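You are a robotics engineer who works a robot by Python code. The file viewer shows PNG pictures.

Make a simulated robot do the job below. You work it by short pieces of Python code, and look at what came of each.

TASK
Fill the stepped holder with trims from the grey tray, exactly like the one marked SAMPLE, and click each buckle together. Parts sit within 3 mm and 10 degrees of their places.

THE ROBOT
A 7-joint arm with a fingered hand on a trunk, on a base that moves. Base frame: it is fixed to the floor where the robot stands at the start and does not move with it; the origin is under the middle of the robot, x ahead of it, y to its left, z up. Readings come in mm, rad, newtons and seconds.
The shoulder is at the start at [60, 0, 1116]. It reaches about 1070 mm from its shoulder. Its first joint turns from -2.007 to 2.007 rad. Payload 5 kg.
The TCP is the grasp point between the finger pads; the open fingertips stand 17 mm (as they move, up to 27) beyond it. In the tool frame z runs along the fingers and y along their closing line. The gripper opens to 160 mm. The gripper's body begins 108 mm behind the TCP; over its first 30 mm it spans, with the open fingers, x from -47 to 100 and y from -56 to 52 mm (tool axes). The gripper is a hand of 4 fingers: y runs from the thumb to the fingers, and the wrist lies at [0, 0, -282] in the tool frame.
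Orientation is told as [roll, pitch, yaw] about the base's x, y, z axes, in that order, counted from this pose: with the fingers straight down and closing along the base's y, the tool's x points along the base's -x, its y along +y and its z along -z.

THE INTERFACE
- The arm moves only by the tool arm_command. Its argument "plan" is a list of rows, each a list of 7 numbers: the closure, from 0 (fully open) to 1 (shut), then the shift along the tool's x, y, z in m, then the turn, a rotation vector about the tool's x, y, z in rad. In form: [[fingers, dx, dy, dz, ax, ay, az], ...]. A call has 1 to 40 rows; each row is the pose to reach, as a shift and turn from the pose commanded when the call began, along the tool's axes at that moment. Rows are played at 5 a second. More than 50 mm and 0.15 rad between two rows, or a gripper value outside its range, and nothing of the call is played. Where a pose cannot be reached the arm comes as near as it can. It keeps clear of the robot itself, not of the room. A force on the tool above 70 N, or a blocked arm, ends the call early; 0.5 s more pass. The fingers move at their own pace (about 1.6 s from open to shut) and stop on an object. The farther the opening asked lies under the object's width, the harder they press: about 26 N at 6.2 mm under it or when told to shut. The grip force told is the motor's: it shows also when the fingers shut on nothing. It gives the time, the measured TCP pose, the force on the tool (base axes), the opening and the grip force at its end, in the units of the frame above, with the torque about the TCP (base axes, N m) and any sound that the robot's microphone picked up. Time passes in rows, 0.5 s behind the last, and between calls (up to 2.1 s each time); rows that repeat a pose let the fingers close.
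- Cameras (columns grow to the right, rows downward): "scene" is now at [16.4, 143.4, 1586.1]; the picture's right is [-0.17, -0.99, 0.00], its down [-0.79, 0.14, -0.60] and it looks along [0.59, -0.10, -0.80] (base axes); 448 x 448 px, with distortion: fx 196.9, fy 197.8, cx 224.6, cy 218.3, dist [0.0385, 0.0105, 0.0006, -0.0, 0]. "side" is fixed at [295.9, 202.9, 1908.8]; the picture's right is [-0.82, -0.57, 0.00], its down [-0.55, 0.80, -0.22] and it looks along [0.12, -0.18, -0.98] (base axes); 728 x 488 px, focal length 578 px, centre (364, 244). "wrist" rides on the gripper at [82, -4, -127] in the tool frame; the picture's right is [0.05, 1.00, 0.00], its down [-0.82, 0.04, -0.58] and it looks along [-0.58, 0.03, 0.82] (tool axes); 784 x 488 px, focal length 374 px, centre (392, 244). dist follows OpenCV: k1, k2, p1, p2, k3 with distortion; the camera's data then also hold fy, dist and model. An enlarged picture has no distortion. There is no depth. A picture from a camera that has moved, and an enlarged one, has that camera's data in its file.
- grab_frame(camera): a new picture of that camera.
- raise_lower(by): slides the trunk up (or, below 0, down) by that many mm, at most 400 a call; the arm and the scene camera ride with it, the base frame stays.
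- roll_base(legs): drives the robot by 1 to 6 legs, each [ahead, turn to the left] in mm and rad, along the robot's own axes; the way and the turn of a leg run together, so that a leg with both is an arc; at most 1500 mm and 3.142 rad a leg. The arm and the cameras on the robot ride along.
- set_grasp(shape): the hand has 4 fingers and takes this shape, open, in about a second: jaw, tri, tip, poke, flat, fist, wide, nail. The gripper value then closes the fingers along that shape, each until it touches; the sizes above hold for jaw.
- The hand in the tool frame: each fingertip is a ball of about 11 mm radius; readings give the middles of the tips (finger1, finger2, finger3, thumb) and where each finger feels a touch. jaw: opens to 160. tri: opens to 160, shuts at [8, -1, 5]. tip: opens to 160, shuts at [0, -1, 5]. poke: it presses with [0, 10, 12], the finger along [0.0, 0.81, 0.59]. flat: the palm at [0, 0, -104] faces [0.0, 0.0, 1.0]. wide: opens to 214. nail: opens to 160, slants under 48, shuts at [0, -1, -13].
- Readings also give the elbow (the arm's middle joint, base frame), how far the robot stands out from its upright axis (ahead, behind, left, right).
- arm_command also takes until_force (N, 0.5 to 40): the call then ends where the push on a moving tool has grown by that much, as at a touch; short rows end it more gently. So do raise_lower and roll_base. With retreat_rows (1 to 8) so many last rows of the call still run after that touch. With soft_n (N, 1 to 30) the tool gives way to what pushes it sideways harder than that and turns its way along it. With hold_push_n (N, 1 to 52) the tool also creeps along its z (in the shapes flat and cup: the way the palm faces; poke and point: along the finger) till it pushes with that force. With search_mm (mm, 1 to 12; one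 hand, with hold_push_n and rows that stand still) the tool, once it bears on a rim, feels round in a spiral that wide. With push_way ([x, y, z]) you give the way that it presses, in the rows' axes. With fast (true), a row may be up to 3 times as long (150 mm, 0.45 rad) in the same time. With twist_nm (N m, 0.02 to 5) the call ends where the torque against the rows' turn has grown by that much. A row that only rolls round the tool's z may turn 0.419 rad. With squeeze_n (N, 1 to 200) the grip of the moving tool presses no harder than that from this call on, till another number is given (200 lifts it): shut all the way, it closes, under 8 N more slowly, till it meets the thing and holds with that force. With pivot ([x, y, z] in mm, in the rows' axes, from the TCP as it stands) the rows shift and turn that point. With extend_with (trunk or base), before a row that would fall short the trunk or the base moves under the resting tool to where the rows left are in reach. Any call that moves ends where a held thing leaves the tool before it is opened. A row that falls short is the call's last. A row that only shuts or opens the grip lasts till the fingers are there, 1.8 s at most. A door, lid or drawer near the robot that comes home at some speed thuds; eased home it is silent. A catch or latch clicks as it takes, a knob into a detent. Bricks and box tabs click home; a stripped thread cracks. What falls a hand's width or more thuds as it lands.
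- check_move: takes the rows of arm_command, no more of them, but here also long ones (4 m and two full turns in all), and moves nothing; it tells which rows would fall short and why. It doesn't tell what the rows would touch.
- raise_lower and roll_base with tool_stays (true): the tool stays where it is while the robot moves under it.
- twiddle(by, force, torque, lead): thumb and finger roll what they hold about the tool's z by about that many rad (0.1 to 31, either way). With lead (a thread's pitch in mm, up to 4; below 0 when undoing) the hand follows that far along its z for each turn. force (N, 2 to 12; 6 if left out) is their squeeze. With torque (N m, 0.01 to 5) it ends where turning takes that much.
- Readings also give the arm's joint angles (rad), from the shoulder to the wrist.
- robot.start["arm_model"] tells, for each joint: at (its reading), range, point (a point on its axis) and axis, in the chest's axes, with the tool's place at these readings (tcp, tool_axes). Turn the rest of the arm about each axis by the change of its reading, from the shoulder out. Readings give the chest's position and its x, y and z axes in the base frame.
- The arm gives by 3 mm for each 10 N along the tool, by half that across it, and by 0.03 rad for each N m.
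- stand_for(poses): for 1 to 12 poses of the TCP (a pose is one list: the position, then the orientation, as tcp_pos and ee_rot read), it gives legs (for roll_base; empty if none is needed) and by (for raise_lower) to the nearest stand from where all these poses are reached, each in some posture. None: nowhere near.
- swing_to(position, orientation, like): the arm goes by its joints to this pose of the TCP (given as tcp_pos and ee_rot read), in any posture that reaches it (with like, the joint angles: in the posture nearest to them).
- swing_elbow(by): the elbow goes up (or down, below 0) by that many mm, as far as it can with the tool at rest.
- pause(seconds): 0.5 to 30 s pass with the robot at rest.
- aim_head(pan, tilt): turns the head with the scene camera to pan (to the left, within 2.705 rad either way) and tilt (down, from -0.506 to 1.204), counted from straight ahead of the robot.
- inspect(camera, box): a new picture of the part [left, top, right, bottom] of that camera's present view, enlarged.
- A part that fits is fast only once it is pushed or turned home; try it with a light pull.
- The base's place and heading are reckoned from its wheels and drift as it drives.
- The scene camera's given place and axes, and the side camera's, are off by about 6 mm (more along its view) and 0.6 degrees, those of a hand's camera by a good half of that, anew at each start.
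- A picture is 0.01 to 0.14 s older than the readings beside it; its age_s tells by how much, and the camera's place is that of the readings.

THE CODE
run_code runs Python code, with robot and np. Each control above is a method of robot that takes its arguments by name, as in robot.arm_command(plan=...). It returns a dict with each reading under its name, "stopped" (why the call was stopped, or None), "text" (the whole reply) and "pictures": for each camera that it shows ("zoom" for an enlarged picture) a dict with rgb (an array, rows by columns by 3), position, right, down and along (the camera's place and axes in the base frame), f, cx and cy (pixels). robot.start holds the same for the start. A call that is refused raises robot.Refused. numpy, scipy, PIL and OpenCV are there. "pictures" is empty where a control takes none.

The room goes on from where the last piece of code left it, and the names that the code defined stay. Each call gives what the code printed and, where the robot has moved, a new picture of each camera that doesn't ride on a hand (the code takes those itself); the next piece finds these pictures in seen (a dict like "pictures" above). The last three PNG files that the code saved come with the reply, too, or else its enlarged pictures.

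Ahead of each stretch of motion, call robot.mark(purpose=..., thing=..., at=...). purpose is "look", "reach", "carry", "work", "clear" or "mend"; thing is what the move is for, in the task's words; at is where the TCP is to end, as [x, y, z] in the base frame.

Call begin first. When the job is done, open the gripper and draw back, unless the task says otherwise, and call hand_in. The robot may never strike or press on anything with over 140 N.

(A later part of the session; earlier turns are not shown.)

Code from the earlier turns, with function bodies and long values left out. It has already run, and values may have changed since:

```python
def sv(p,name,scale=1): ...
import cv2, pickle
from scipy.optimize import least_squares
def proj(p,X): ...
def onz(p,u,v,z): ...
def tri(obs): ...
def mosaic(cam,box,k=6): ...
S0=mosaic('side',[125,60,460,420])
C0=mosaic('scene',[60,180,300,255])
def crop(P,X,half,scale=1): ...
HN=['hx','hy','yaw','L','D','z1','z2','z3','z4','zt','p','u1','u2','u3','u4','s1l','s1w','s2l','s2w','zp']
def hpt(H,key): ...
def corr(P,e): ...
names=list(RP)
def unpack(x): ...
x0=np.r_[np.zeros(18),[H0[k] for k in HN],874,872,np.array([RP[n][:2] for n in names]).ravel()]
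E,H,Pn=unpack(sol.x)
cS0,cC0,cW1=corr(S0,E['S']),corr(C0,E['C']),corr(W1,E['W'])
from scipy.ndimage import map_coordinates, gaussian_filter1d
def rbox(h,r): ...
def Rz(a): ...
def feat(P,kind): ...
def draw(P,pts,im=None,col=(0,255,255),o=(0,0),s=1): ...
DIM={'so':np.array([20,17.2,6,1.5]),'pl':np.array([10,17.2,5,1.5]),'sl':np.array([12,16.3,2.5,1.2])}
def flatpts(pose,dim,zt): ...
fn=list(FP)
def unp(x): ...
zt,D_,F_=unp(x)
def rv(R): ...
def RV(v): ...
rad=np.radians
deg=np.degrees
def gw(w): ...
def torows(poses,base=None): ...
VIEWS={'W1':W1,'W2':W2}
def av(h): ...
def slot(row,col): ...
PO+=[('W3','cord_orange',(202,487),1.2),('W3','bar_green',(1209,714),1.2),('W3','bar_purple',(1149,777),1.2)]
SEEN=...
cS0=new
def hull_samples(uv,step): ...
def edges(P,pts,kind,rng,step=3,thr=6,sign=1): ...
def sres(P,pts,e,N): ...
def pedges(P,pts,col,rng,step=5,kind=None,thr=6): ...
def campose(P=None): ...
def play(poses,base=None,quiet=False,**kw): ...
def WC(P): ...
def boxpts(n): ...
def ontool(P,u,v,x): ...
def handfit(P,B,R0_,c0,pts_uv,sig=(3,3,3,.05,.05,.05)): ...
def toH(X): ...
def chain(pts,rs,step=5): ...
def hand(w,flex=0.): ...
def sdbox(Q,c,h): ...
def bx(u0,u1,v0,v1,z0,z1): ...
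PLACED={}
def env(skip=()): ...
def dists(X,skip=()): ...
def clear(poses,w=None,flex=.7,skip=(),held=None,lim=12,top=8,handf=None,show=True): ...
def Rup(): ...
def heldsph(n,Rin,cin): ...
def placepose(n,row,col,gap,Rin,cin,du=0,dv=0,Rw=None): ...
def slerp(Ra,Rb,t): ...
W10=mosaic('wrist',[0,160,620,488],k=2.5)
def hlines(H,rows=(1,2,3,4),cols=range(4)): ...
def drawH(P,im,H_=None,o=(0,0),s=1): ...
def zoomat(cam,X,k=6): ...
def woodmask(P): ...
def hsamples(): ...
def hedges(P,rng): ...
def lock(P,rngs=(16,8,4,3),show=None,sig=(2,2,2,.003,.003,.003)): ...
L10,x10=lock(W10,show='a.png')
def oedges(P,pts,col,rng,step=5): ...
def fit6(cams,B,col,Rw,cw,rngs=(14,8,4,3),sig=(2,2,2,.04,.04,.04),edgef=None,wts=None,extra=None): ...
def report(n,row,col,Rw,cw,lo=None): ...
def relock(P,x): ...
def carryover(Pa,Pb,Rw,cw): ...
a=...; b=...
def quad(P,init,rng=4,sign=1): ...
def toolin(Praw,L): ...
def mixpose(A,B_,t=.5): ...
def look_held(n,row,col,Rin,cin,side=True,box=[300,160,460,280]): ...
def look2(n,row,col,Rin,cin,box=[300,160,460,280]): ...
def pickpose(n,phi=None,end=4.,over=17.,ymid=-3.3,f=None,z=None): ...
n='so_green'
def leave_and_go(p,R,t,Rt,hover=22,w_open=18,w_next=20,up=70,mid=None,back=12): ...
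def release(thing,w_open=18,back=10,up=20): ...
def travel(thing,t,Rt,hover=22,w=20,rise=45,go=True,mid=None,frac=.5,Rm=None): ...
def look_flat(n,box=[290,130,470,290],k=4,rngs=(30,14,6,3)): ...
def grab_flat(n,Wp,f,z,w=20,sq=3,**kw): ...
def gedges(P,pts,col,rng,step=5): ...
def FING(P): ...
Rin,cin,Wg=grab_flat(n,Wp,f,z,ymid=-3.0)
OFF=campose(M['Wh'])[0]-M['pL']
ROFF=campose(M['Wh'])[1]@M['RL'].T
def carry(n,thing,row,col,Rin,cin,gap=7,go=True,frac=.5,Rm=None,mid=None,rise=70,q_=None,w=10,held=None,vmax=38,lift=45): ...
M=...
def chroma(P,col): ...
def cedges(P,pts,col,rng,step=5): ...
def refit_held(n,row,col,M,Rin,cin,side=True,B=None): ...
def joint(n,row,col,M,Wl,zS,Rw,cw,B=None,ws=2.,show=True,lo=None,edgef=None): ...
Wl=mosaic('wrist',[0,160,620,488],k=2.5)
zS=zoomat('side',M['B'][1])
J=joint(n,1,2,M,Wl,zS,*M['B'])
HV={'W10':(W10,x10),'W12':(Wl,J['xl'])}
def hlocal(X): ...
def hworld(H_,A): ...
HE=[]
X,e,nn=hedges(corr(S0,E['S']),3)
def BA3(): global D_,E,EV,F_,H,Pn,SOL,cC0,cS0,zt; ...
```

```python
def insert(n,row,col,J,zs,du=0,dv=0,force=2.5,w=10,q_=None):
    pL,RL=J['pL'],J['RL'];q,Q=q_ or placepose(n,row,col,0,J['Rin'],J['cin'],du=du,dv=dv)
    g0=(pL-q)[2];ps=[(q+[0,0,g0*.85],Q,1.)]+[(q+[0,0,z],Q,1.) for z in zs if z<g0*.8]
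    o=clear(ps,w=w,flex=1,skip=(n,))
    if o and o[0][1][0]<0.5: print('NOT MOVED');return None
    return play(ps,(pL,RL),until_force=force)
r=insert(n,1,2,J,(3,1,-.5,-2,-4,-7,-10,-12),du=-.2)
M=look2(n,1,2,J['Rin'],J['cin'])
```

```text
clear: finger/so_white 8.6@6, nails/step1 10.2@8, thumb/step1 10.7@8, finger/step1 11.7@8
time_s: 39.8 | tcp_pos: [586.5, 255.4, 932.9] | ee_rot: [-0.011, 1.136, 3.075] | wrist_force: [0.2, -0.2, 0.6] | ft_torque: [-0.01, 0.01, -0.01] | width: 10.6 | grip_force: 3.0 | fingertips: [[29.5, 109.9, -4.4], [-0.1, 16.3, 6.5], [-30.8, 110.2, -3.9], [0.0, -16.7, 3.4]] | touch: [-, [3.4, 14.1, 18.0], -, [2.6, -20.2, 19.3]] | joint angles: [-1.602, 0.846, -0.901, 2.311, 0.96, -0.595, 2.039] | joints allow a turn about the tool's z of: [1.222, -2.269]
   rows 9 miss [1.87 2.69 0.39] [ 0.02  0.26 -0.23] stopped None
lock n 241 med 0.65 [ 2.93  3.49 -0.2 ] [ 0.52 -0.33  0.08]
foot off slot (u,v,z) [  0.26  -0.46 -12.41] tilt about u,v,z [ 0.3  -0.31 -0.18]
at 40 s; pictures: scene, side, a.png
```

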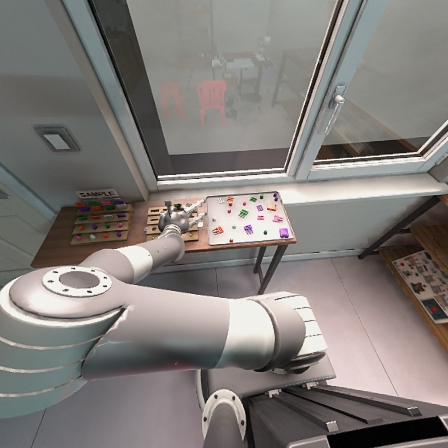

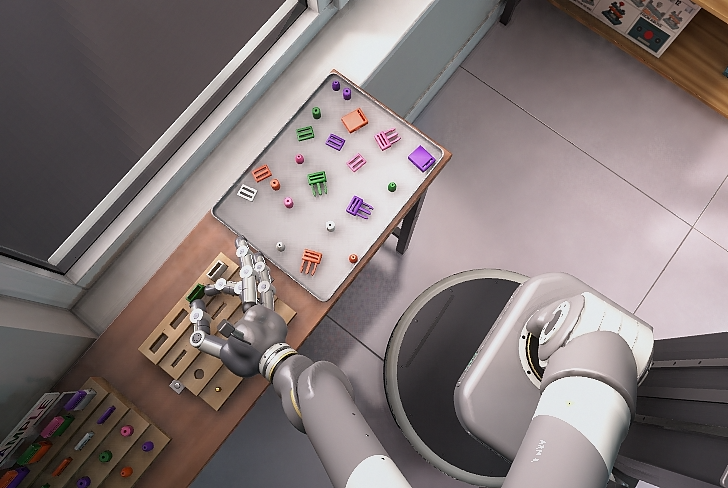

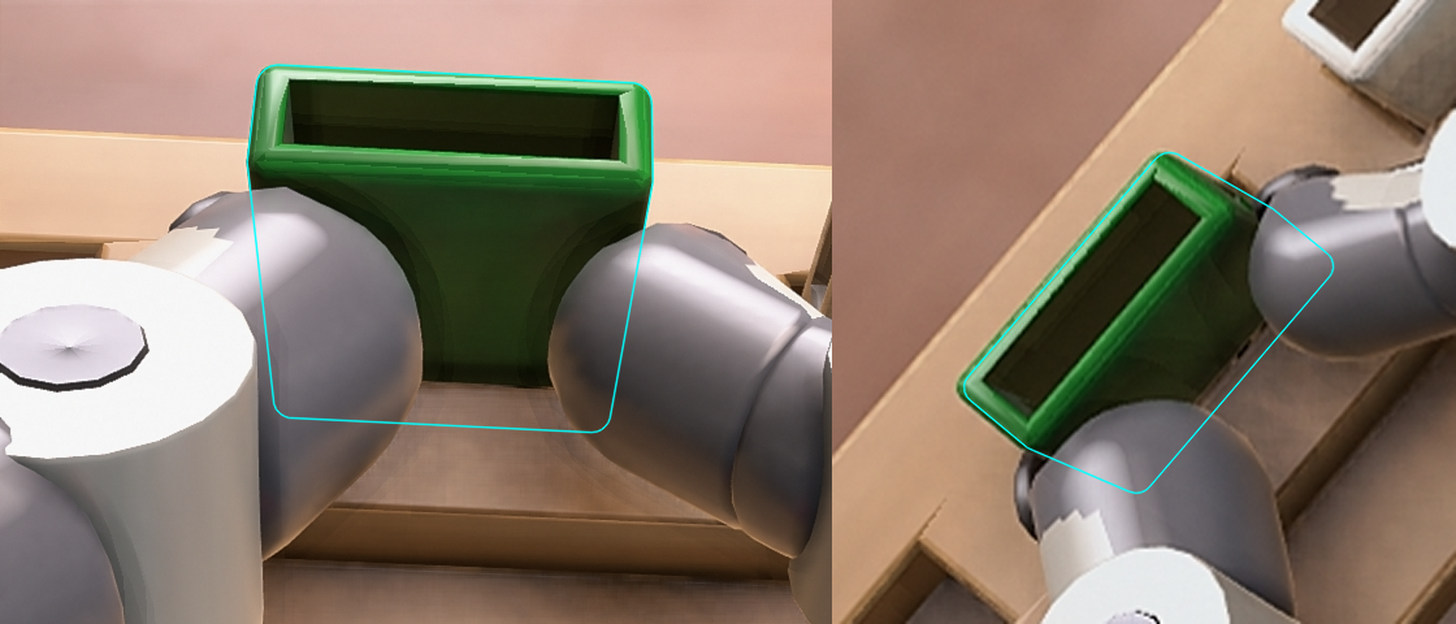

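```python
def setoff(J):
    global OFF,ROFF
    p,R=campose(J['Wh']);OFF=p-J['pL'];ROFF=R@J['RL'].T;print('OFF',OFF.round(2),deg(rv(ROFF)).round(2))
setoff(J)
PLACED['so_green']=(1,2)
n='so_orange';t,Rt=pickpose(n,ymid=-3.0);clear([(t,Rt,gw(20))],flex=1,skip=(n,))
release('green buckle socket')
r=travel('orange buckle socket',t,Rt)
if r: Wp,x,xz=look_flat(n)
```

```text
OFF [ 1.19  0.72 -0.75] [-0.05  0.15 -0.1 ]
  clear: nails/trayfloor 8.6@0
   rows 4 miss [-0.4  -0.74 -0.52] [0.11 0.18 0.16] stopped None
  clear: > 12
   18 every row is in reach
time_s: 45.5 | tcp_pos: [593.1, -164.7, 918.9] | ee_rot: [-0.003, -0.439, -1.99] | wrist_force: [0.0, -0.2, -0.8] | ft_torque: [-0.01, 0.0, 0.0] | width: 19.5 | grip_force: 0.1 | fingertips: [[30.2, 123.6, -13.5], [0.0, 20.2, 6.4], [-30.1, 124.7, -15.4], [0.6, -21.5, 4.2]] | joint angles: [-0.346, 0.731, -0.611, 1.649, -0.351, 1.148, -0.03] | joints allow a turn about the tool's z of: [4.363, -3.316]
   rows 18 miss [1.68 1.3  3.41] [-0.08  0.2   0.16] stopped None
so_orange pose [ 580.949 -181.286] 65.73 z 864.55 n 209 med 0.17
so_orange pose [ 580.936 -181.315] 65.73 z 864.52 n 209 med 0.17
  moved from map [-0.8  -1.11] -0.01
at 45 s; pictures: scene, side, a.png
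```

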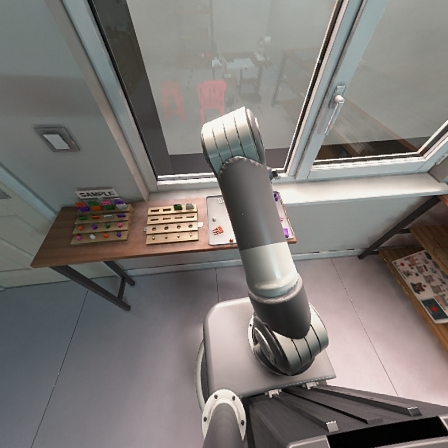

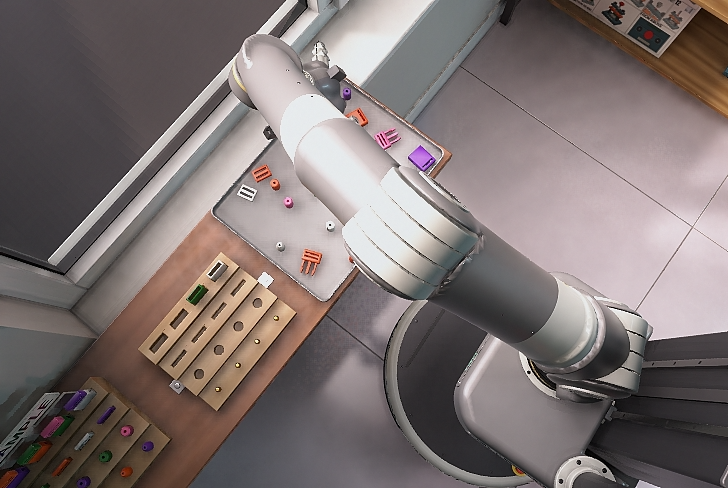

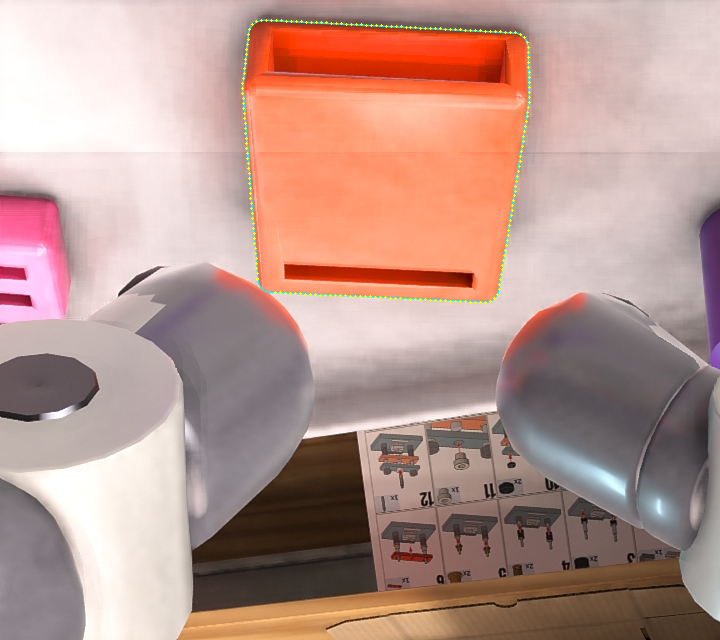

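```python
def grab_flat(n,Wp,f,z,w=20,sq=3,**kw):
    p,R=campose(Wp);t,Rt=pickpose(n,f=f,z=z,**kw);g=gw(w)
    ps=[(p+(t-p)*[a,a,b],slerp(R,Rt,a),g) for a,b in[(.6,.25),(1,.55),(1,.82),(1,.96),(1,1)]]+[(t,Rt,g),(t,Rt,1.)]
    r_=play(ps,(p,R),squeeze_n=sq)
    Wg=mosaic('wrist',[300,160,460,280],k=6);p2,R2=campose(Wg);print('  off target',((p2-t)@Rz(f[2])).round(2))
    d=D_[n[:2]];Rw,cw=Rz(f[2]),np.r_[f[:2],z+d[2]]
    Rw,cw=fit6([WC(Wg)],boxpts(n),n[3:],Rw,cw,edgef=cedges if 'white' not in n else gedges,sig=(1,2,.7,.006,.01,.06),rngs=(20,10,5,4))
    Rin,cin=R2.T@Rw,(cw-p2)@R2;print('  in hand',cin.round(2),'tilt',deg(rv(Rz(f[2]).T@Rw)).round(2))
    tc=r_.get('touch');ok=bool(tc and tc[1] and tc[3] and abs((tc[1][1]-tc[3][1])-2*d[1])<3)
    print('  held' if ok else '  NOT HELD AS PLANNED');return Rin,cin,Wg,ok
def measure(n,row,col,Rin,cin,B=None,lo=None,box=[300,160,460,280],side=True):
    B=boxpts(n) if B is None else B
    Wl=mosaic('wrist',[0,150,620,488] if col>=2 else [100,150,720,488],k=2.5);Ll,xl=lock(Wl,show='lock.png',sig=(2,2,2,.001,.001,.001))
    Wh=mosaic('wrist',box,k=6);Lh=relock(Wh,xl);pL,RL=toolin(Wh,Lh);Rw,cw=RL@Rin,pL+RL@cin
    print('as carried:',end=' ');report(n,row,col,Rw,cw,lo)
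    Ra,ca=fit6([Lh],B,n.split('_')[1],Rw,cw,edgef=cedges,rngs=(22,10,5,4));report(n,row,col,Ra,ca,lo)
    zS=zoomat('side',ca) if side else None
    J=joint(n,row,col,dict(Wh=Wh,xl=xl),Wl,zS,Ra,ca,B=B,lo=lo);J['Wl']=Wl;J['zS']=zS;print('  in hand',J['cin'].round(2));return J
Rin,cin,Wg,ok=grab_flat(n,Wp,xz[:3],xz[3],ymid=-3.0)
if ok:
    r=carry(n,'orange buckle socket',1,1,Rin,cin,gap=8,rise=80)
    if r: J=measure(n,1,1,Rin,cin)
```

```text
time_s: 47.8 | tcp_pos: [591.9, -166.3, 892.4] | ee_rot: [-0.001, -0.438, -1.99] | wrist_force: [-0.5, -0.6, 0.1] | mean force: [-0.06, 0.04, 0.27] | ft_torque: [-0.02, 0.02, -0.03] | width: 11.6 | grip_force: 3.1 | fingertips: [[29.8, 119.1, -9.9], [-0.2, 15.0, 6.0], [-29.7, 118.4, -9.2], [-0.1, -18.9, 3.5]] | touch: [-, [5.4, 12.1, 18.3], -, [2.6, -20.7, 18.0]] | joint angles: [-0.333, 0.766, -0.595, 1.663, -0.321, 1.089, -0.002] | joints allow a turn about the tool's z of: [4.363, -3.316]
   rows 7 miss [ 1.28  0.84 -1.06] [-0.07  0.09  0.23] stopped None
  off target [ 0.15 -0.27 -0.89]
fit6 n [180] med 0.2 shift [0.21 0.63 0.1 ] [-0.55  0.08  0.49]
  in hand [-5.89 -3.94 27.05] tilt [-0.55  0.08  0.49]
  held
  clear: held/so_green 4.7@13, held/so_white 6.1@12
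   20 every row is in reach
time_s: 52.3 | tcp_pos: [590.6, 305.1, 950.5] | ee_rot: [-0.007, 1.134, 3.073] | wrist_force: [-0.5, -0.2, -0.4] | ft_torque: [0.01, -0.01, -0.04] | width: 10.9 | grip_force: 3.3 | fingertips: [[30.1, 110.2, -4.2], [-0.2, 15.0, 6.0], [-29.9, 115.1, -5.8], [-0.1, -18.9, 3.5]] | touch: [-, [3.1, 13.1, 17.8], -, [3.3, -20.9, 19.3]] | joint angles: [-1.824, 1.07, -1.15, 2.199, 0.756, -0.239, 2.222] | joints allow a turn about the tool's z of: [1.396, -0.873]
   rows 20 miss [ 0.49  1.17 -1.84] [-0.14 -0.2  -0.46] stopped None
lock n 159 med 0.2 [3.1  4.51 0.21] [ 0.97 -0.11 -0.02]
as carried: foot off slot (u,v,z) [ 0.8  -1.42  5.53] tilt about u,v,z [ 0.04 -1.01 -0.31]
fit6 n [94] med 0.52 shift [-0.36  0.9  -0.76] [-0.9  -3.39 -2.3 ]
foot off slot (u,v,z) [2.82 0.3  5.26] tilt about u,v,z [ 2.33 -4.4  -1.18]
joint med [np.float64(0.58), np.float64(0.29), np.float64(0.82)] n 159 131 83 cam [2.36 2.5  0.45] [ 0.42  0.03 -0.  ]
foot off slot (u,v,z) [ 4.76 -1.18  4.48] tilt about u,v,z [-0.47 -6.74  0.32]
  in hand [-6.15 -4.07 28.74]
at 52 s; pictures: scene, side, lock.png, fit.png
```

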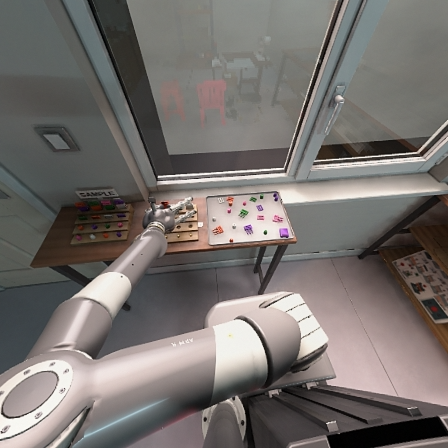

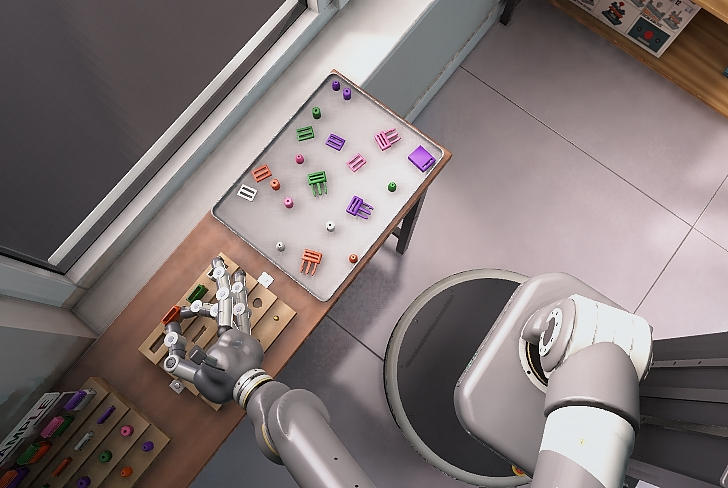

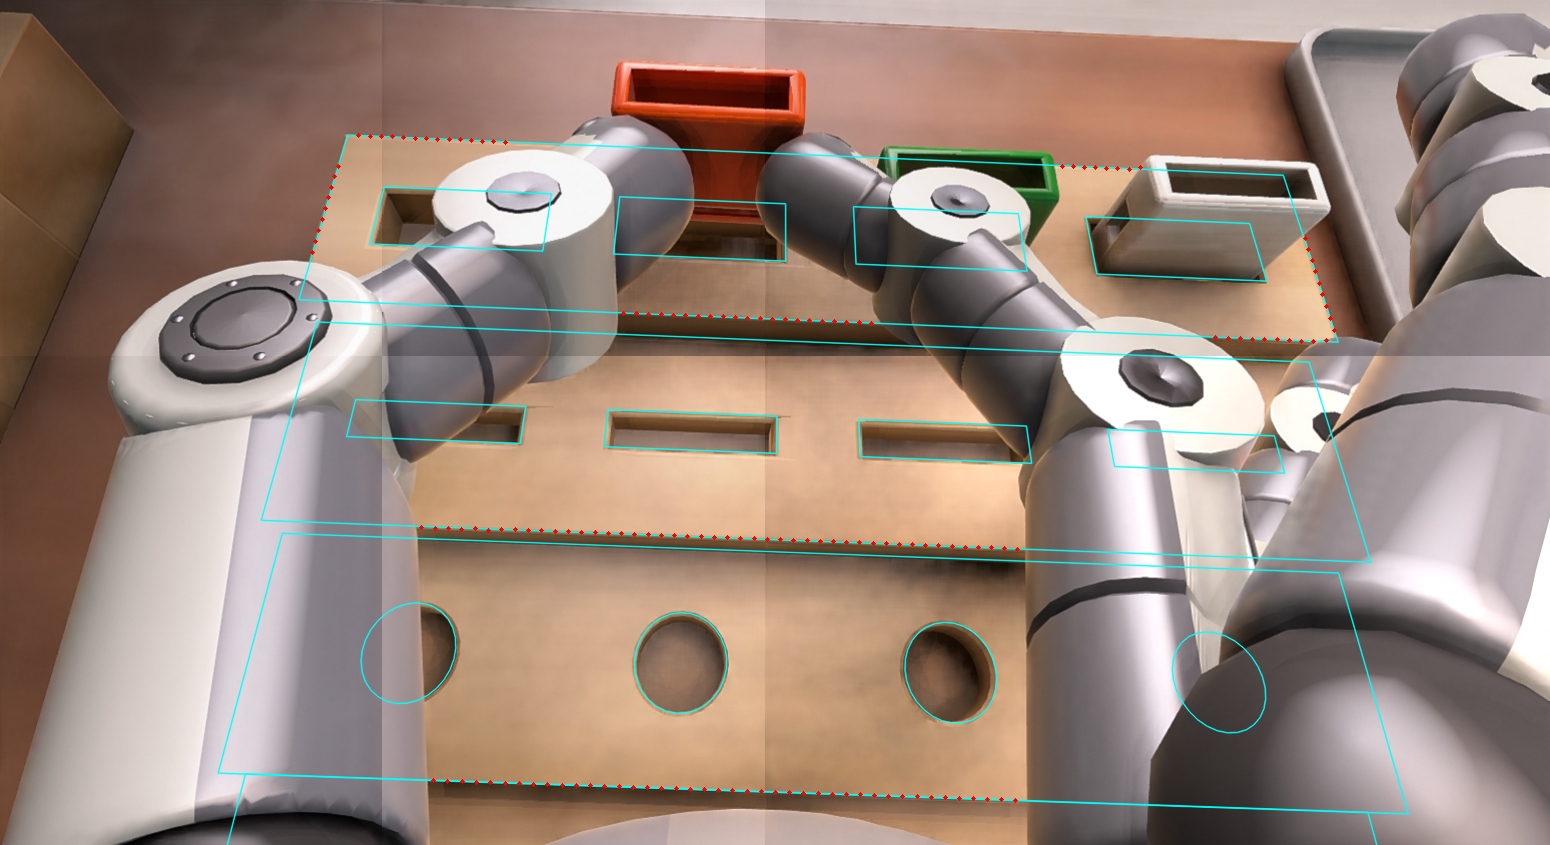

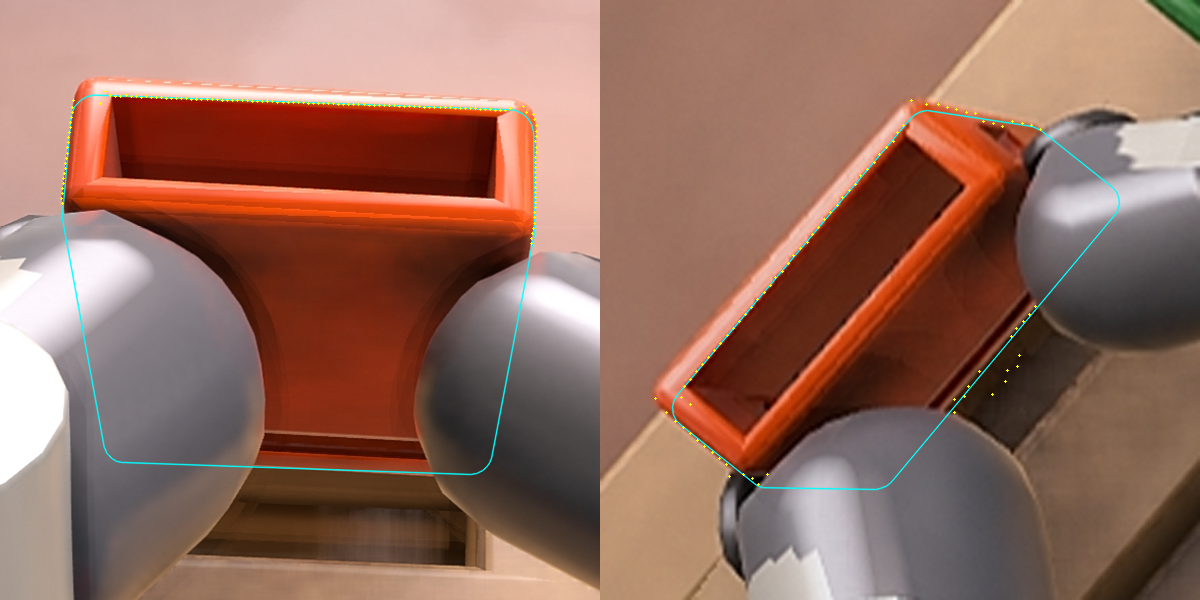

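```python
MO=np.array([[20.3,s*13.95,t*3.55] for s,t in[(1,-1),(-1,-1),(-1,1),(1,1)]])
def mouthq(P,Rw,cw,rng=6):
    q=proj(P,MO@Rw.T+cw)
    for k in (rng,rng/2): q=quad(P,q,max(2,k))
    return q
p2,R2=campose(Wg);qg=mouthq(WC(Wg),R2@Rin,p2+R2@cin,10)
Wh=J['Wh'];p3,R3=campose(Wh);qh=mouthq(WC(Wh),R3@Rin,p3+R3@cin,10)
print(qg.round(1),qh.round(1),proj(WC(Wh),MO@(R3@Rin).T+p3+R3@cin).round(1))
a=Wg['rgb'].copy();b=Wh['rgb'].copy();draw(WC(Wg),boxpts(n)@(R2@Rin).T+p2+R2@cin,a);draw(WC(Wh),boxpts(n)@(R3@Rin).T+p3+R3@cin,b)
sv(np.hstack([a[50:560,220:780],b[50:560,220:780]]),'a.png',1.3)
```

```text
Traceback (most recent call last):
  File "code55", line 8, in <module>
    Wh=J['Wh'];p3,R3=campose(Wh);qh=mouthq(WC(Wh),R3@Rin,p3+R3@cin,10)
                                    ~~~~~~^^^^^^^^^^^^^^^^^^^^^^^^^^^^
  File "code55", line 5, in mouthq
    for k in (rng,rng/2): q=quad(P,q,max(2,k))
                            ~~~~^^^^^^^^^^^^^^
  File "code41", line 8, in quad
    off=s[G.argmax(1)];k=np.polyfit(t,off,1);ok=np.abs(off-np.polyval(k,t))<1;k=np.polyfit(t[ok],off[ok],1)
                                                                                ~~~~~~~~~~^^^^^^^^^^^^^^^^^
TypeError: expected non-empty vector for x
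at 52 s; pictures: none, as the robot has not moved
```

```python
def quad(P,init,rng=4,sign=1):
    g=feat(P,'lum');Ls=[];init=np.array(init,float);c=init.mean(0)
    for i in range(4):
        a,b=init[i],init[(i+1)%4];t=np.linspace(.12,.88,25);p_=a+(b-a)*t[:,None];d=(b-a)/np.linalg.norm(b-a);n_=np.array([d[1],-d[0]]);n_*=np.sign(n_@(a-c))
        s=np.arange(-rng-3,rng+3.01,.25);q=p_[:,None]+n_*s[None,:,None];v=map_coordinates(g,[q[...,1],q[...,0]],order=1);G=gaussian_filter1d(v,3,axis=1,order=1)*sign
        best=None
        for sl in np.arange(-3,3.01,.25):
            sh=np.round((t-.5)*sl*4).astype(int);S=sum(np.roll(G[j],-sh[j]) for j in range(len(t)));S[:12]=S[-12:]=-1e9
            if best is None or S.max()>best[0]:best=(S.max(),s[S.argmax()],sl)
        _,o_,sl=best;Ls.append(np.cross([*(a+n_*(o_-sl/2)),1],[*(b+n_*(o_+sl/2)),1]))
    o_=[np.cross(Ls[i-1],Ls[i]) for i in range(4)];return np.array([v[:2]/v[2] for v in o_])
Wh=J['Wh'];p3,R3=campose(Wh)
qg=mouthq(WC(Wg),R2@Rin,p2+R2@cin,8);qh=mouthq(WC(Wh),R3@Rin,p3+R3@cin,8)
print(qg.round(1).tolist(),qh.round(1).tolist(),proj(WC(Wh),MO@(R3@Rin).T+p3+R3@cin).round(1).tolist(),sep='\n')
a=Wg['rgb'].copy();b=Wh['rgb'].copy();draw(WC(Wg),boxpts(n)@(R2@Rin).T+p2+R2@cin,a);draw(WC(Wh),boxpts(n)@(R3@Rin).T+p3+R3@cin,b)
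for im,q in((a,qg),(b,qh)):cv2.polylines(im,[np.round(q*16).astype(np.int32)],True,(255,255,0),1,cv2.LINE_AA,4)
sv(np.hstack([a[50:560,220:780],b[50:560,220:780]]),'a.png',1.3)
```

```text
[[320.0, 111.7], [701.6, 131.6], [707.0, 199.2], [318.1, 178.7]]
[[314.1, 103.5], [695.4, 116.4], [692.8, 204.6], [305.3, 183.1]]
[[317.6, 107.8], [697.7, 126.3], [697.3, 204.0], [309.0, 185.2]]
at 52 s; pictures: a.png
```

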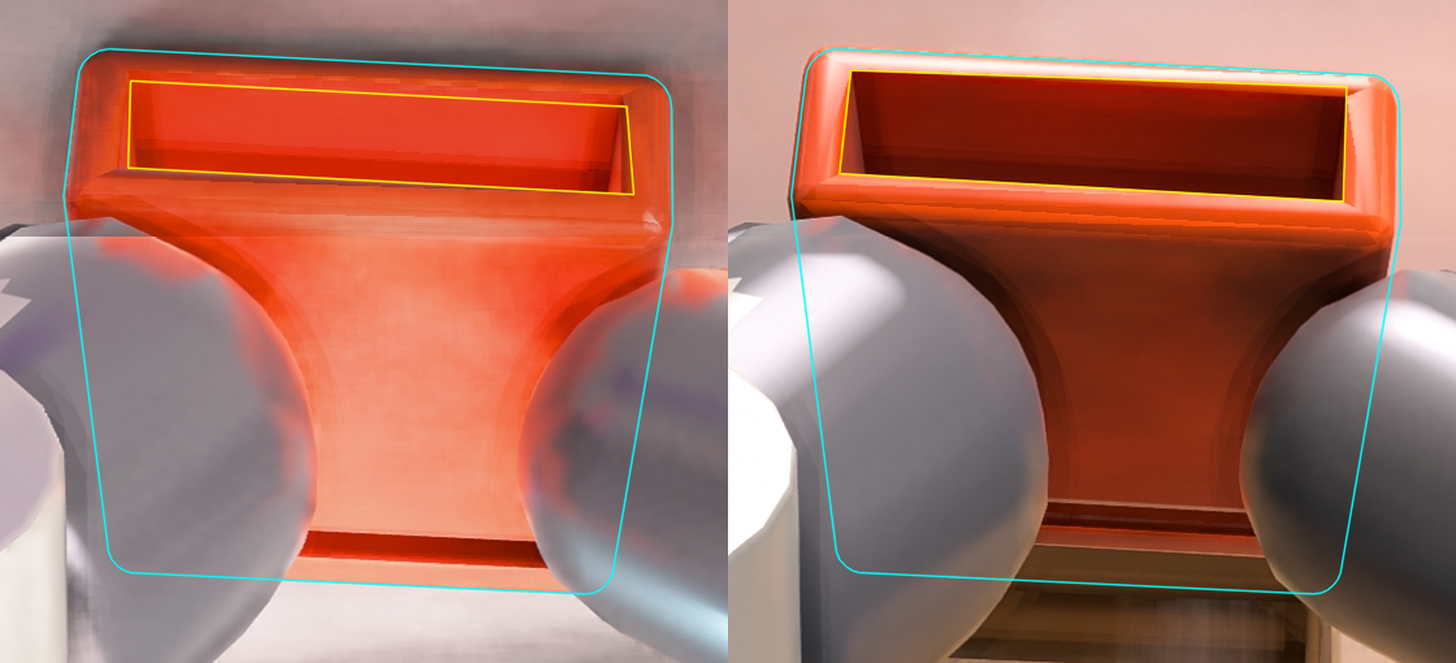

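```python
def rectsamp(Q,n_=10):
    """points on a four-sided opening (part frame), with the way outward"""
    X=[];O=[];c=Q.mean(0)
    for i in range(4):
        a,b=Q[i],Q[(i+1)%4];m=(a+b)/2-c;m/=np.linalg.norm(m);k=max(4,int(np.linalg.norm(b-a)/1.0))
        for t in np.linspace(.12,.88,k):X.append(a+(b-a)*t);O.append((m,(b-a)/np.linalg.norm(b-a)))
    return np.array(X),np.array(O)
def inedges(P,X,O,Rw,cw,rng,sign=1,thr=3):
    W=X@Rw.T+cw;p=proj(P,W);d=proj(P,W+O[:,1]@Rw.T)-p;n_=np.stack([d[:,1],-d[:,0]],1);n_/=np.linalg.norm(n_,axis=1)[:,None];n_*=np.sign(((proj(P,W+O[:,0]@Rw.T)-p)*n_).sum(1))[:,None]
    t=np.arange(-rng-2,rng+2.01,.25);q=p[:,None]+n_[:,None]*t[None,:,None];v=map_coordinates(feat(P,'lum'),[q[...,1],q[...,0]],order=1,mode='nearest');G=4*gaussian_filter1d(v,3,axis=1,order=1)*sign
    G[:,:8]=G[:,-8:]=-1e9;k=G.argmax(1);ok=(G.max(1)>thr)&(k>8)&(k<len(t)-9)
    e=p+n_*t[k][:,None]
    if P.get('cam')=='wrist':
        o_=np.round(e).astype(int);fm=FING(P);ok&=~fm[np.clip(o_[:,1],0,fm.shape[0]-1),np.clip(o_[:,0],0,fm.shape[1]-1)]
    return X[ok],e[ok],n_[ok]
def redges(P,pts,col,rng,step=5):
    e,N=edges(P,pts,'rgb',rng,step=step,thr=4)
    if P.get('cam')=='wrist' and len(e):
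        o_=np.round(e+2*N[:,:2]).astype(int);fm=FING(P);ok=~fm[np.clip(o_[:,1],0,fm.shape[0]-1),np.clip(o_[:,0],0,fm.shape[1]-1)];e,N=e[ok],N[ok]
    return e,N
def joint2(n,row,col,J,Rw,cw,inner=None,B=None,lo=None,ws=2.,rngs=(8,5,3,3),edgefs=None,psig=(2,2,2,.05,.05,.05)):
    B=boxpts(n) if B is None else B;colr=n.split('_')[1];Wh,Wl,zS=J['Wh'],J['Wl'],J['zS']
    for P in (Wh,zS):
        if P is not None: chroma(P,colr);feat(P,'lum')
    FING(Wh);Cl,Ch=WC(Wl),WC(Wh);x=np.r_[J['xl'],np.zeros(6)];pose=lambda x:(Rw@RV(x[9:]),cw+Rw@x[6:9])
    def pts(x,A=B):R_,c_=pose(x);return A@R_.T+c_
    for it,rng in enumerate(rngs):
        ef=(edgefs or [cedges,cedges,redges,redges])[it];Lh=corr(Ch,x[:6])
        X,e,nn=hedges(corr(Cl,x[:6]),3);e1,N1=ef(Lh,pts(x),colr,rng*1.3)
        e2,N2=ef(zS,pts(x),colr,rng*.6,step=3) if zS is not None else ([],[])
        I1=inedges(Lh,*inner,*pose(x),rng*1.3) if inner else None;I2=inedges(zS,*inner,*pose(x),rng*.7) if inner and zS is not None else None
        def parts(x):
            Lh=corr(Ch,x[:6]);o=[((proj(corr(Cl,x[:6]),X)-e)*nn).sum(1),sres(Lh,pts(x),e1,N1)*.7,sres(zS,pts(x),e2,N2)*ws*.6 if len(e2) else np.zeros(0)]
            if I1 and len(I1[0]):o.append(((proj(Lh,pts(x,I1[0]))-I1[1])*I1[2]).sum(1))
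            if I2 and len(I2[0]):o.append(((proj(zS,pts(x,I2[0]))-I2[1])*I2[2]).sum(1)*ws)
            return o+[x/np.r_[3,3,3,.01,.01,.01,psig]]
        s=least_squares(lambda x:np.concatenate(parts(x)),x,loss='soft_l1' if it<2 else 'cauchy',f_scale=1 if it<2 else 1.5,x_scale='jac');x=s.x
    print('joint med',[(len(a),float(np.median(np.abs(a)).round(2))) for a in parts(x)[:-1] if len(a)],'cam',x[:3].round(2),deg(x[3:6]).round(2))
    R2,c2=pose(x);Lh=corr(Ch,x[:6]);report(n,row,col,R2,c2,lo);ims=[]
    for P,e_,I in[(Lh,e1,I1)]+([(zS,e2,I2)] if zS is not None else []):
        uv=proj(P,pts(x));hf=int(np.ptp(uv,axis=0).max()*.62)+8;s_=640/(2*hf)
        im,o=crop(P,pts(x).mean(0),hf,s_);im=cv2.resize(im,(640,640)).copy();draw(P,pts(x),im,o=o,s=s_)
        for q in list(e_)+(list(I[1]) if I else []):cv2.circle(im,tuple(np.round((q-o+.5)*s_-.5).astype(int)),1,(255,255,0),-1)
        if inner:
            for q in proj(P,pts(x,inner[0])):cv2.circle(im,tuple(np.round((q-o+.5)*s_-.5).astype(int)),1,(0,255,255),-1)
        ims.append(im)
    sv(np.hstack(ims),'fit.png');pL,RL=toolin(Wh,Lh)
    return dict(J,xl=x[:6],Lh=Lh,pL=pL,RL=RL,Rw=R2,cw=c2,Rin=RL.T@R2,cin=(c2-pL)@RL)
def swung(Rin,cin,a_deg):
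    """in-hand pose after a swing about the nails"""
    piv=np.array([3,0,18.5]);T=RV(Rin[:,1]*rad(a_deg));return T@Rin,piv+T@(cin-piv)
MOUTH=rectsamp(MO)
Ri,ci=swung(Rin,cin,-4)
J2=joint2(n,1,1,J,J['RL']@Ri,J['pL']+J['RL']@ci,inner=MOUTH,edgefs=[redges]*4,rngs=(6,4,3,3));print(J2['cin'])
```

```text
joint med [(160, 0.3), (172, 0.26), (89, 0.35), (13, 0.54), (11, 0.75)] cam [2.35 4.23 0.26] [ 0.9   0.03 -0.04]
foot off slot (u,v,z) [ 3.94 -1.53  5.49] tilt about u,v,z [-0.96 -5.99 -0.86]
[-5.46  -3.904 28.227]
at 52 s; pictures: fit.png
```

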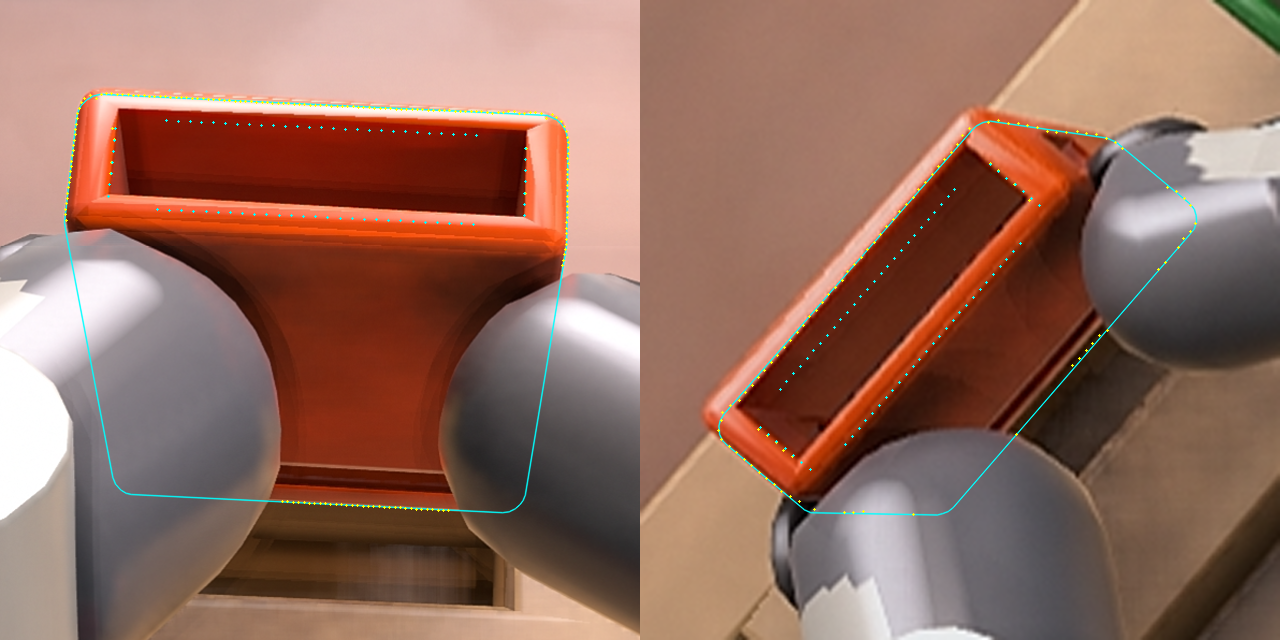

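```python
def lowedge(P,pts,col,rng,step=5):
    """only the outline at the foot end"""
    e,N=cedges(P,pts,col,rng,step)
    if not len(e):return e,N
    z=(pts[N[:,2].astype(int),2]+pts[N[:,3].astype(int),2])/2;ok=(z<pts[:,2].min()+5)&(P.get('cam')=='wrist')
    return e[ok],N[ok]
J2=joint2(n,1,1,J,J2['Rw'],J2['cw'],inner=MOUTH,edgefs=[lowedge]*4+[redges],rngs=(12,8,5,3,2));print(J2['cin'])
```

```text
joint med [(160, 0.5), (173, 0.26), (93, 0.29), (51, 0.2), (68, 0.52)] cam [1.09 3.28 0.35] [ 0.64  0.28 -0.06]
foot off slot (u,v,z) [ 5.31 -0.02  3.09] tilt about u,v,z [ 0.73 -3.92 -0.19]
[-6.677 -4.29  30.896]
at 52 s; pictures: fit.png
```

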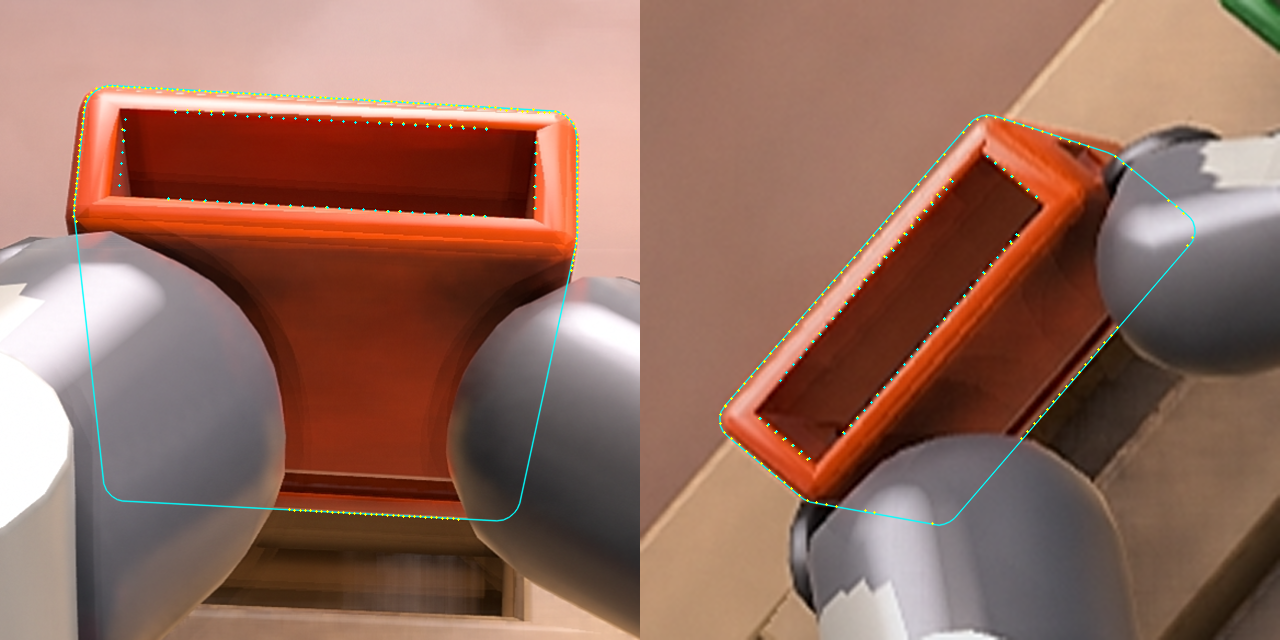

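```python
def init_mouth(J,Rin,cin):
    Wh=J['Wh'];Lh=relock(Wh,J['xl']);FING(Wh);pL,RL=toolin(Wh,Lh);feat(Wh,'lum');Lh=relock(Wh,J['xl'])
    q=proj(Lh,MO@(RL@Rin).T+pL+RL@cin)
    for k in (7,4,3,2): q=quad(Lh,q,k)
    piv=np.array([3,0,18.5]);B=boxpts('so')
    def pose(x): T=RV(Rin@x[3:]);return RL@T@Rin,pL+RL@(piv+T@(cin-piv)+x[:3])
    x=np.zeros(6)
    for rng in (36,14,5):
        R_,c_=pose(x);e,N=lowedge(Lh,B@R_.T+c_,J['colr'],rng)
        def rf(x):
            R_,c_=pose(x);return np.r_[(proj(Lh,MO@R_.T+c_)-q).ravel(),sres(Lh,B@R_.T+c_,e,N)*.3 if len(e) else [],x/[.6,.6,.6,.015,.15,.02]]
        s=least_squares(rf,x,loss='soft_l1',x_scale='jac');x=s.x
    print('mouth fit',q.round(1).tolist(),s.fun[:8].round(1),len(e),x[:3].round(2),deg(x[3:]).round(2));return pose(x)
J['colr']='orange'
Rw,cw=init_mouth(J,Rin,cin);report(n,1,1,Rw,cw)
J2=joint2(n,1,1,J,Rw,cw,inner=MOUTH,edgefs=[lowedge,lowedge,redges,redges],rngs=(4,3,2,2));print(J2['cin'])
```

```text
mouth fit [[313.8, 103.4], [695.2, 116.4], [693.1, 204.3], [305.4, 183.3]] [ 0.  -0.7 -0.1  4.7  0.5 -1.5 -0.3  0.7] 33 [ 0.35 -0.2   0.45] [-0.31 -3.82  0.41]
foot off slot (u,v,z) [ 3.77 -1.26  5.74] tilt about u,v,z [-0.53 -4.28 -0.72]
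joint med [(159, 0.21), (58, 0.08), (70, 0.14), (64, 0.61), (10, 0.64)] cam [3.31 4.86 0.18] [ 1.07 -0.16 -0.02]
foot off slot (u,v,z) [ 2.54 -2.46  7.66] tilt about u,v,z [-1.87 -5.36 -1.74]
[-3.967 -3.71  26.451]
at 52 s; pictures: fit.png
```

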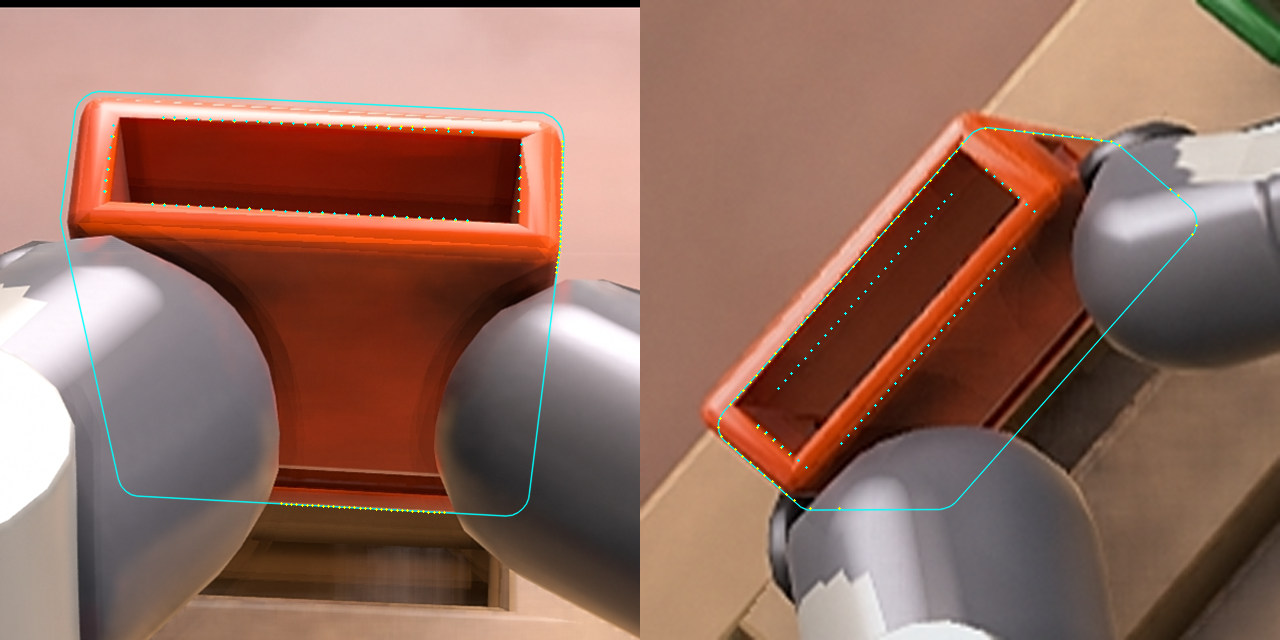

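```python
def quadwide(P,q,rngs=(9,5,3,2)):
    feat(P,'lum');g=feat(P,'lum');best=None
    # coarse shift first: darkest inside against a bright rim
    c=q.mean(0);T=np.linspace(.1,.9,12)[:,None]
    ed=np.vstack([q[i]+(q[(i+1)%4]-q[i])*T for i in range(4)]);nn=np.vstack([np.tile(np.array([d[1],-d[0]])/np.linalg.norm(d)*np.sign(np.array([d[1],-d[0]])@(q[i]-c)),(12,1)) for i in range(4) for d in[q[(i+1)%4]-q[i]]])
    R_=rngs[0]
    for dx in np.arange(-R_,R_+.1,.5):
        for dy in np.arange(-R_,R_+.1,.5):
            a=ed+[dx,dy];s=(map_coordinates(g,(a+1.5*nn).T[::-1],order=1)-map_coordinates(g,(a-1.5*nn).T[::-1],order=1)).sum()
            if best is None or s>best[0]:best=(s,dx,dy)
    return q+best[1:],best
zS=zoomat('side',slot(1,3)+[0,0,30]);Wl=J['Wl'];feat(Wl,'lum')
Rw0,cw0=Rup(),slot(1,3)+[0,0,30-20.9]
qs,b=quadwide(zS,proj(zS,MO@Rw0.T+cw0));qs=quad(zS,qs,2);print(b)
for nm,xl in [('lock',lock(Wl,sig=(2,2,2,.001,.001,.001))[1]),('norot',lock(Wl,sig=(3,3,3,.00002,.00002,.00002))[1])]:
    L=corr(WC(Wl),xl);qw,b=quadwide(L,proj(L,MO@Rw0.T+cw0));qw=quad(L,qw,3)
    for a,b in zip(qs,qw):
        X,e=tri([(zS,*a),(L,*b)]);print(nm,(toH(X)[0]-[H['u1'],-1.5*H['p'],H['z1']]).round(2),round(e[0]*2,2),(toH(onz(L,*b,X[2]))-toH(onz(zS,*a,X[2])))[0].round(2))
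    pL,RL=toolin(J['Wh'],corr(WC(J['Wh']),xl))
    if nm=='lock':Rin2,cin2=(lambda p,R:(R.T@Rw,(cw-p)@R))(*toolin(J['Wh'],corr(WC(J['Wh']),J['xl'])))
    report(n,1,1,RL@Rin2,pL+RL@cin2)
    q0=proj(J['zS'],MO@(RL@Rin2).T+pL+RL@cin2);q1,b=quadwide(J['zS'],q0);zz=(MO@(RL@Rin2).T+pL+RL@cin2)[:,2].mean()
    print('   side says top is off by',(toH(onz(J['zS'],*q1.mean(0),zz))-toH(onz(J['zS'],*q0.mean(0),zz))).round(2))
```

```text
(np.float32(2653.6301), np.float64(1.0), np.float64(1.0))
lock n 159 med 0.2 [3.1  4.51 0.21] [ 0.97 -0.11 -0.02]
lock n 159 med 0.85 [2.57 1.05 0.73] [0. 0. 0.]
lock [ 3.13 13.73 27.72] 0.84 [-0.8  -0.38  0.  ]
lock [  3.3  -14.02  27.79] 1.33 [-1.33 -0.45  0.  ]
lock [ -4.22 -13.6   28.27] 1.16 [-1.17 -0.35  0.  ]
lock [-3.71 13.78 27.63] 1.0 [-0.97 -0.41  0.  ]
foot off slot (u,v,z) [ 3.53 -1.48  6.02] tilt about u,v,z [-0.38 -4.82 -0.62]
   side says top is off by [[1.53 0.34 0.  ]]
norot [ 3.44 13.87 27.41] 0.38 [-0.37 -0.16  0.  ]
norot [  3.61 -13.91  27.46] 0.88 [-0.88 -0.28  0.  ]
norot [ -3.9  -13.49  28.02] 0.64 [-0.65 -0.18  0.  ]
norot [-3.41 13.92 27.42] 0.5 [-0.49 -0.19  0.  ]
foot off slot (u,v,z) [ 3.92 -1.35  5.45] tilt about u,v,z [-0.51 -3.85 -0.71]
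   side says top is off by [[0.61 0.13 0.  ]]
at 52 s; pictures: 304_zoom.png
```

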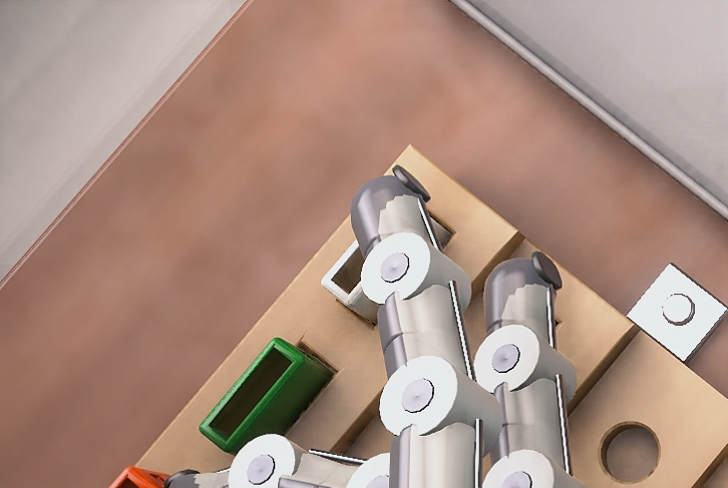

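```python
NOROT=(3,3,3,.00003,.00003,.00003)
def state(Wh,xl,Rin,cin,**k):
    Lh=corr(WC(Wh),xl);pL,RL=toolin(Wh,Lh);return dict(Wh=Wh,xl=xl,Lh=Lh,pL=pL,RL=RL,Rin=Rin,cin=cin,Rw=RL@Rin,cw=pL+RL@cin,**k)
J3=state(J['Wh'],xl,Rin2,cin2)
q,Q=placepose(n,1,1,0,Rin2,cin2);chk_=robot.check_move(plan=torows([(q+[0,0,4],Q,1.),(q-[0,0,12],Q,1.)],(J3['pL'],J3['RL'])))['text'];print(chk_)
r=insert(n,1,1,J3,(3.5,2,.5,-1,-2.5,-5,-8,-10.5,-12),du=-.4,dv=-.1)
def look2(n,row,col,Rin,cin,box=[300,160,460,280],B=None,lo=None):
    Wl=mosaic('wrist',[0,130,620,488] if col>=2 else [100,130,720,488],k=2.5);Ll,xl=lock(Wl,sig=NOROT)
    Wh=mosaic('wrist',box,k=4);S=state(Wh,xl,Rin,cin,Wl=Wl);Rw,cw=S['Rw'],S['cw'];report(n,row,col,Rw,cw,lo);B=boxpts(n) if B is None else B
    a=Wh['rgb'].copy();draw(S['Lh'],B@Rw.T+cw,a);zS=zoomat('side',cw);b=cv2.resize(zS['rgb'][124:364,244:484],(480,480),interpolation=cv2.INTER_CUBIC);draw(zS,B@Rw.T+cw,b,o=np.array([244,124]),s=2)
    sv(np.hstack([cv2.resize(a,(int(a.shape[1]*480/a.shape[0]),480)),b]),'a.png',1.2);return S
M=look2(n,1,1,Rin2,cin2)
```

```text
every row is in reach
fingertips at the last pose, as now bent (base frame): [[596.0, 194.0, 962.0], [595.0, 290.0, 932.0], [565.0, 192.0, 911.0], [594.0, 324.0, 934.0]]
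  clear: idle-/step2 -0.0@8, idle-/step1 6.5@8, finger/so_green 7.1@6, nails/step1 10.8@8
NOT MOVED
lock n 159 med 0.83 [2.57 1.06 0.74] [0. 0. 0.]
foot off slot (u,v,z) [ 3.92 -1.35  5.44] tilt about u,v,z [-0.51 -3.85 -0.71]
at 52 s; pictures: scene, side, a.png
```

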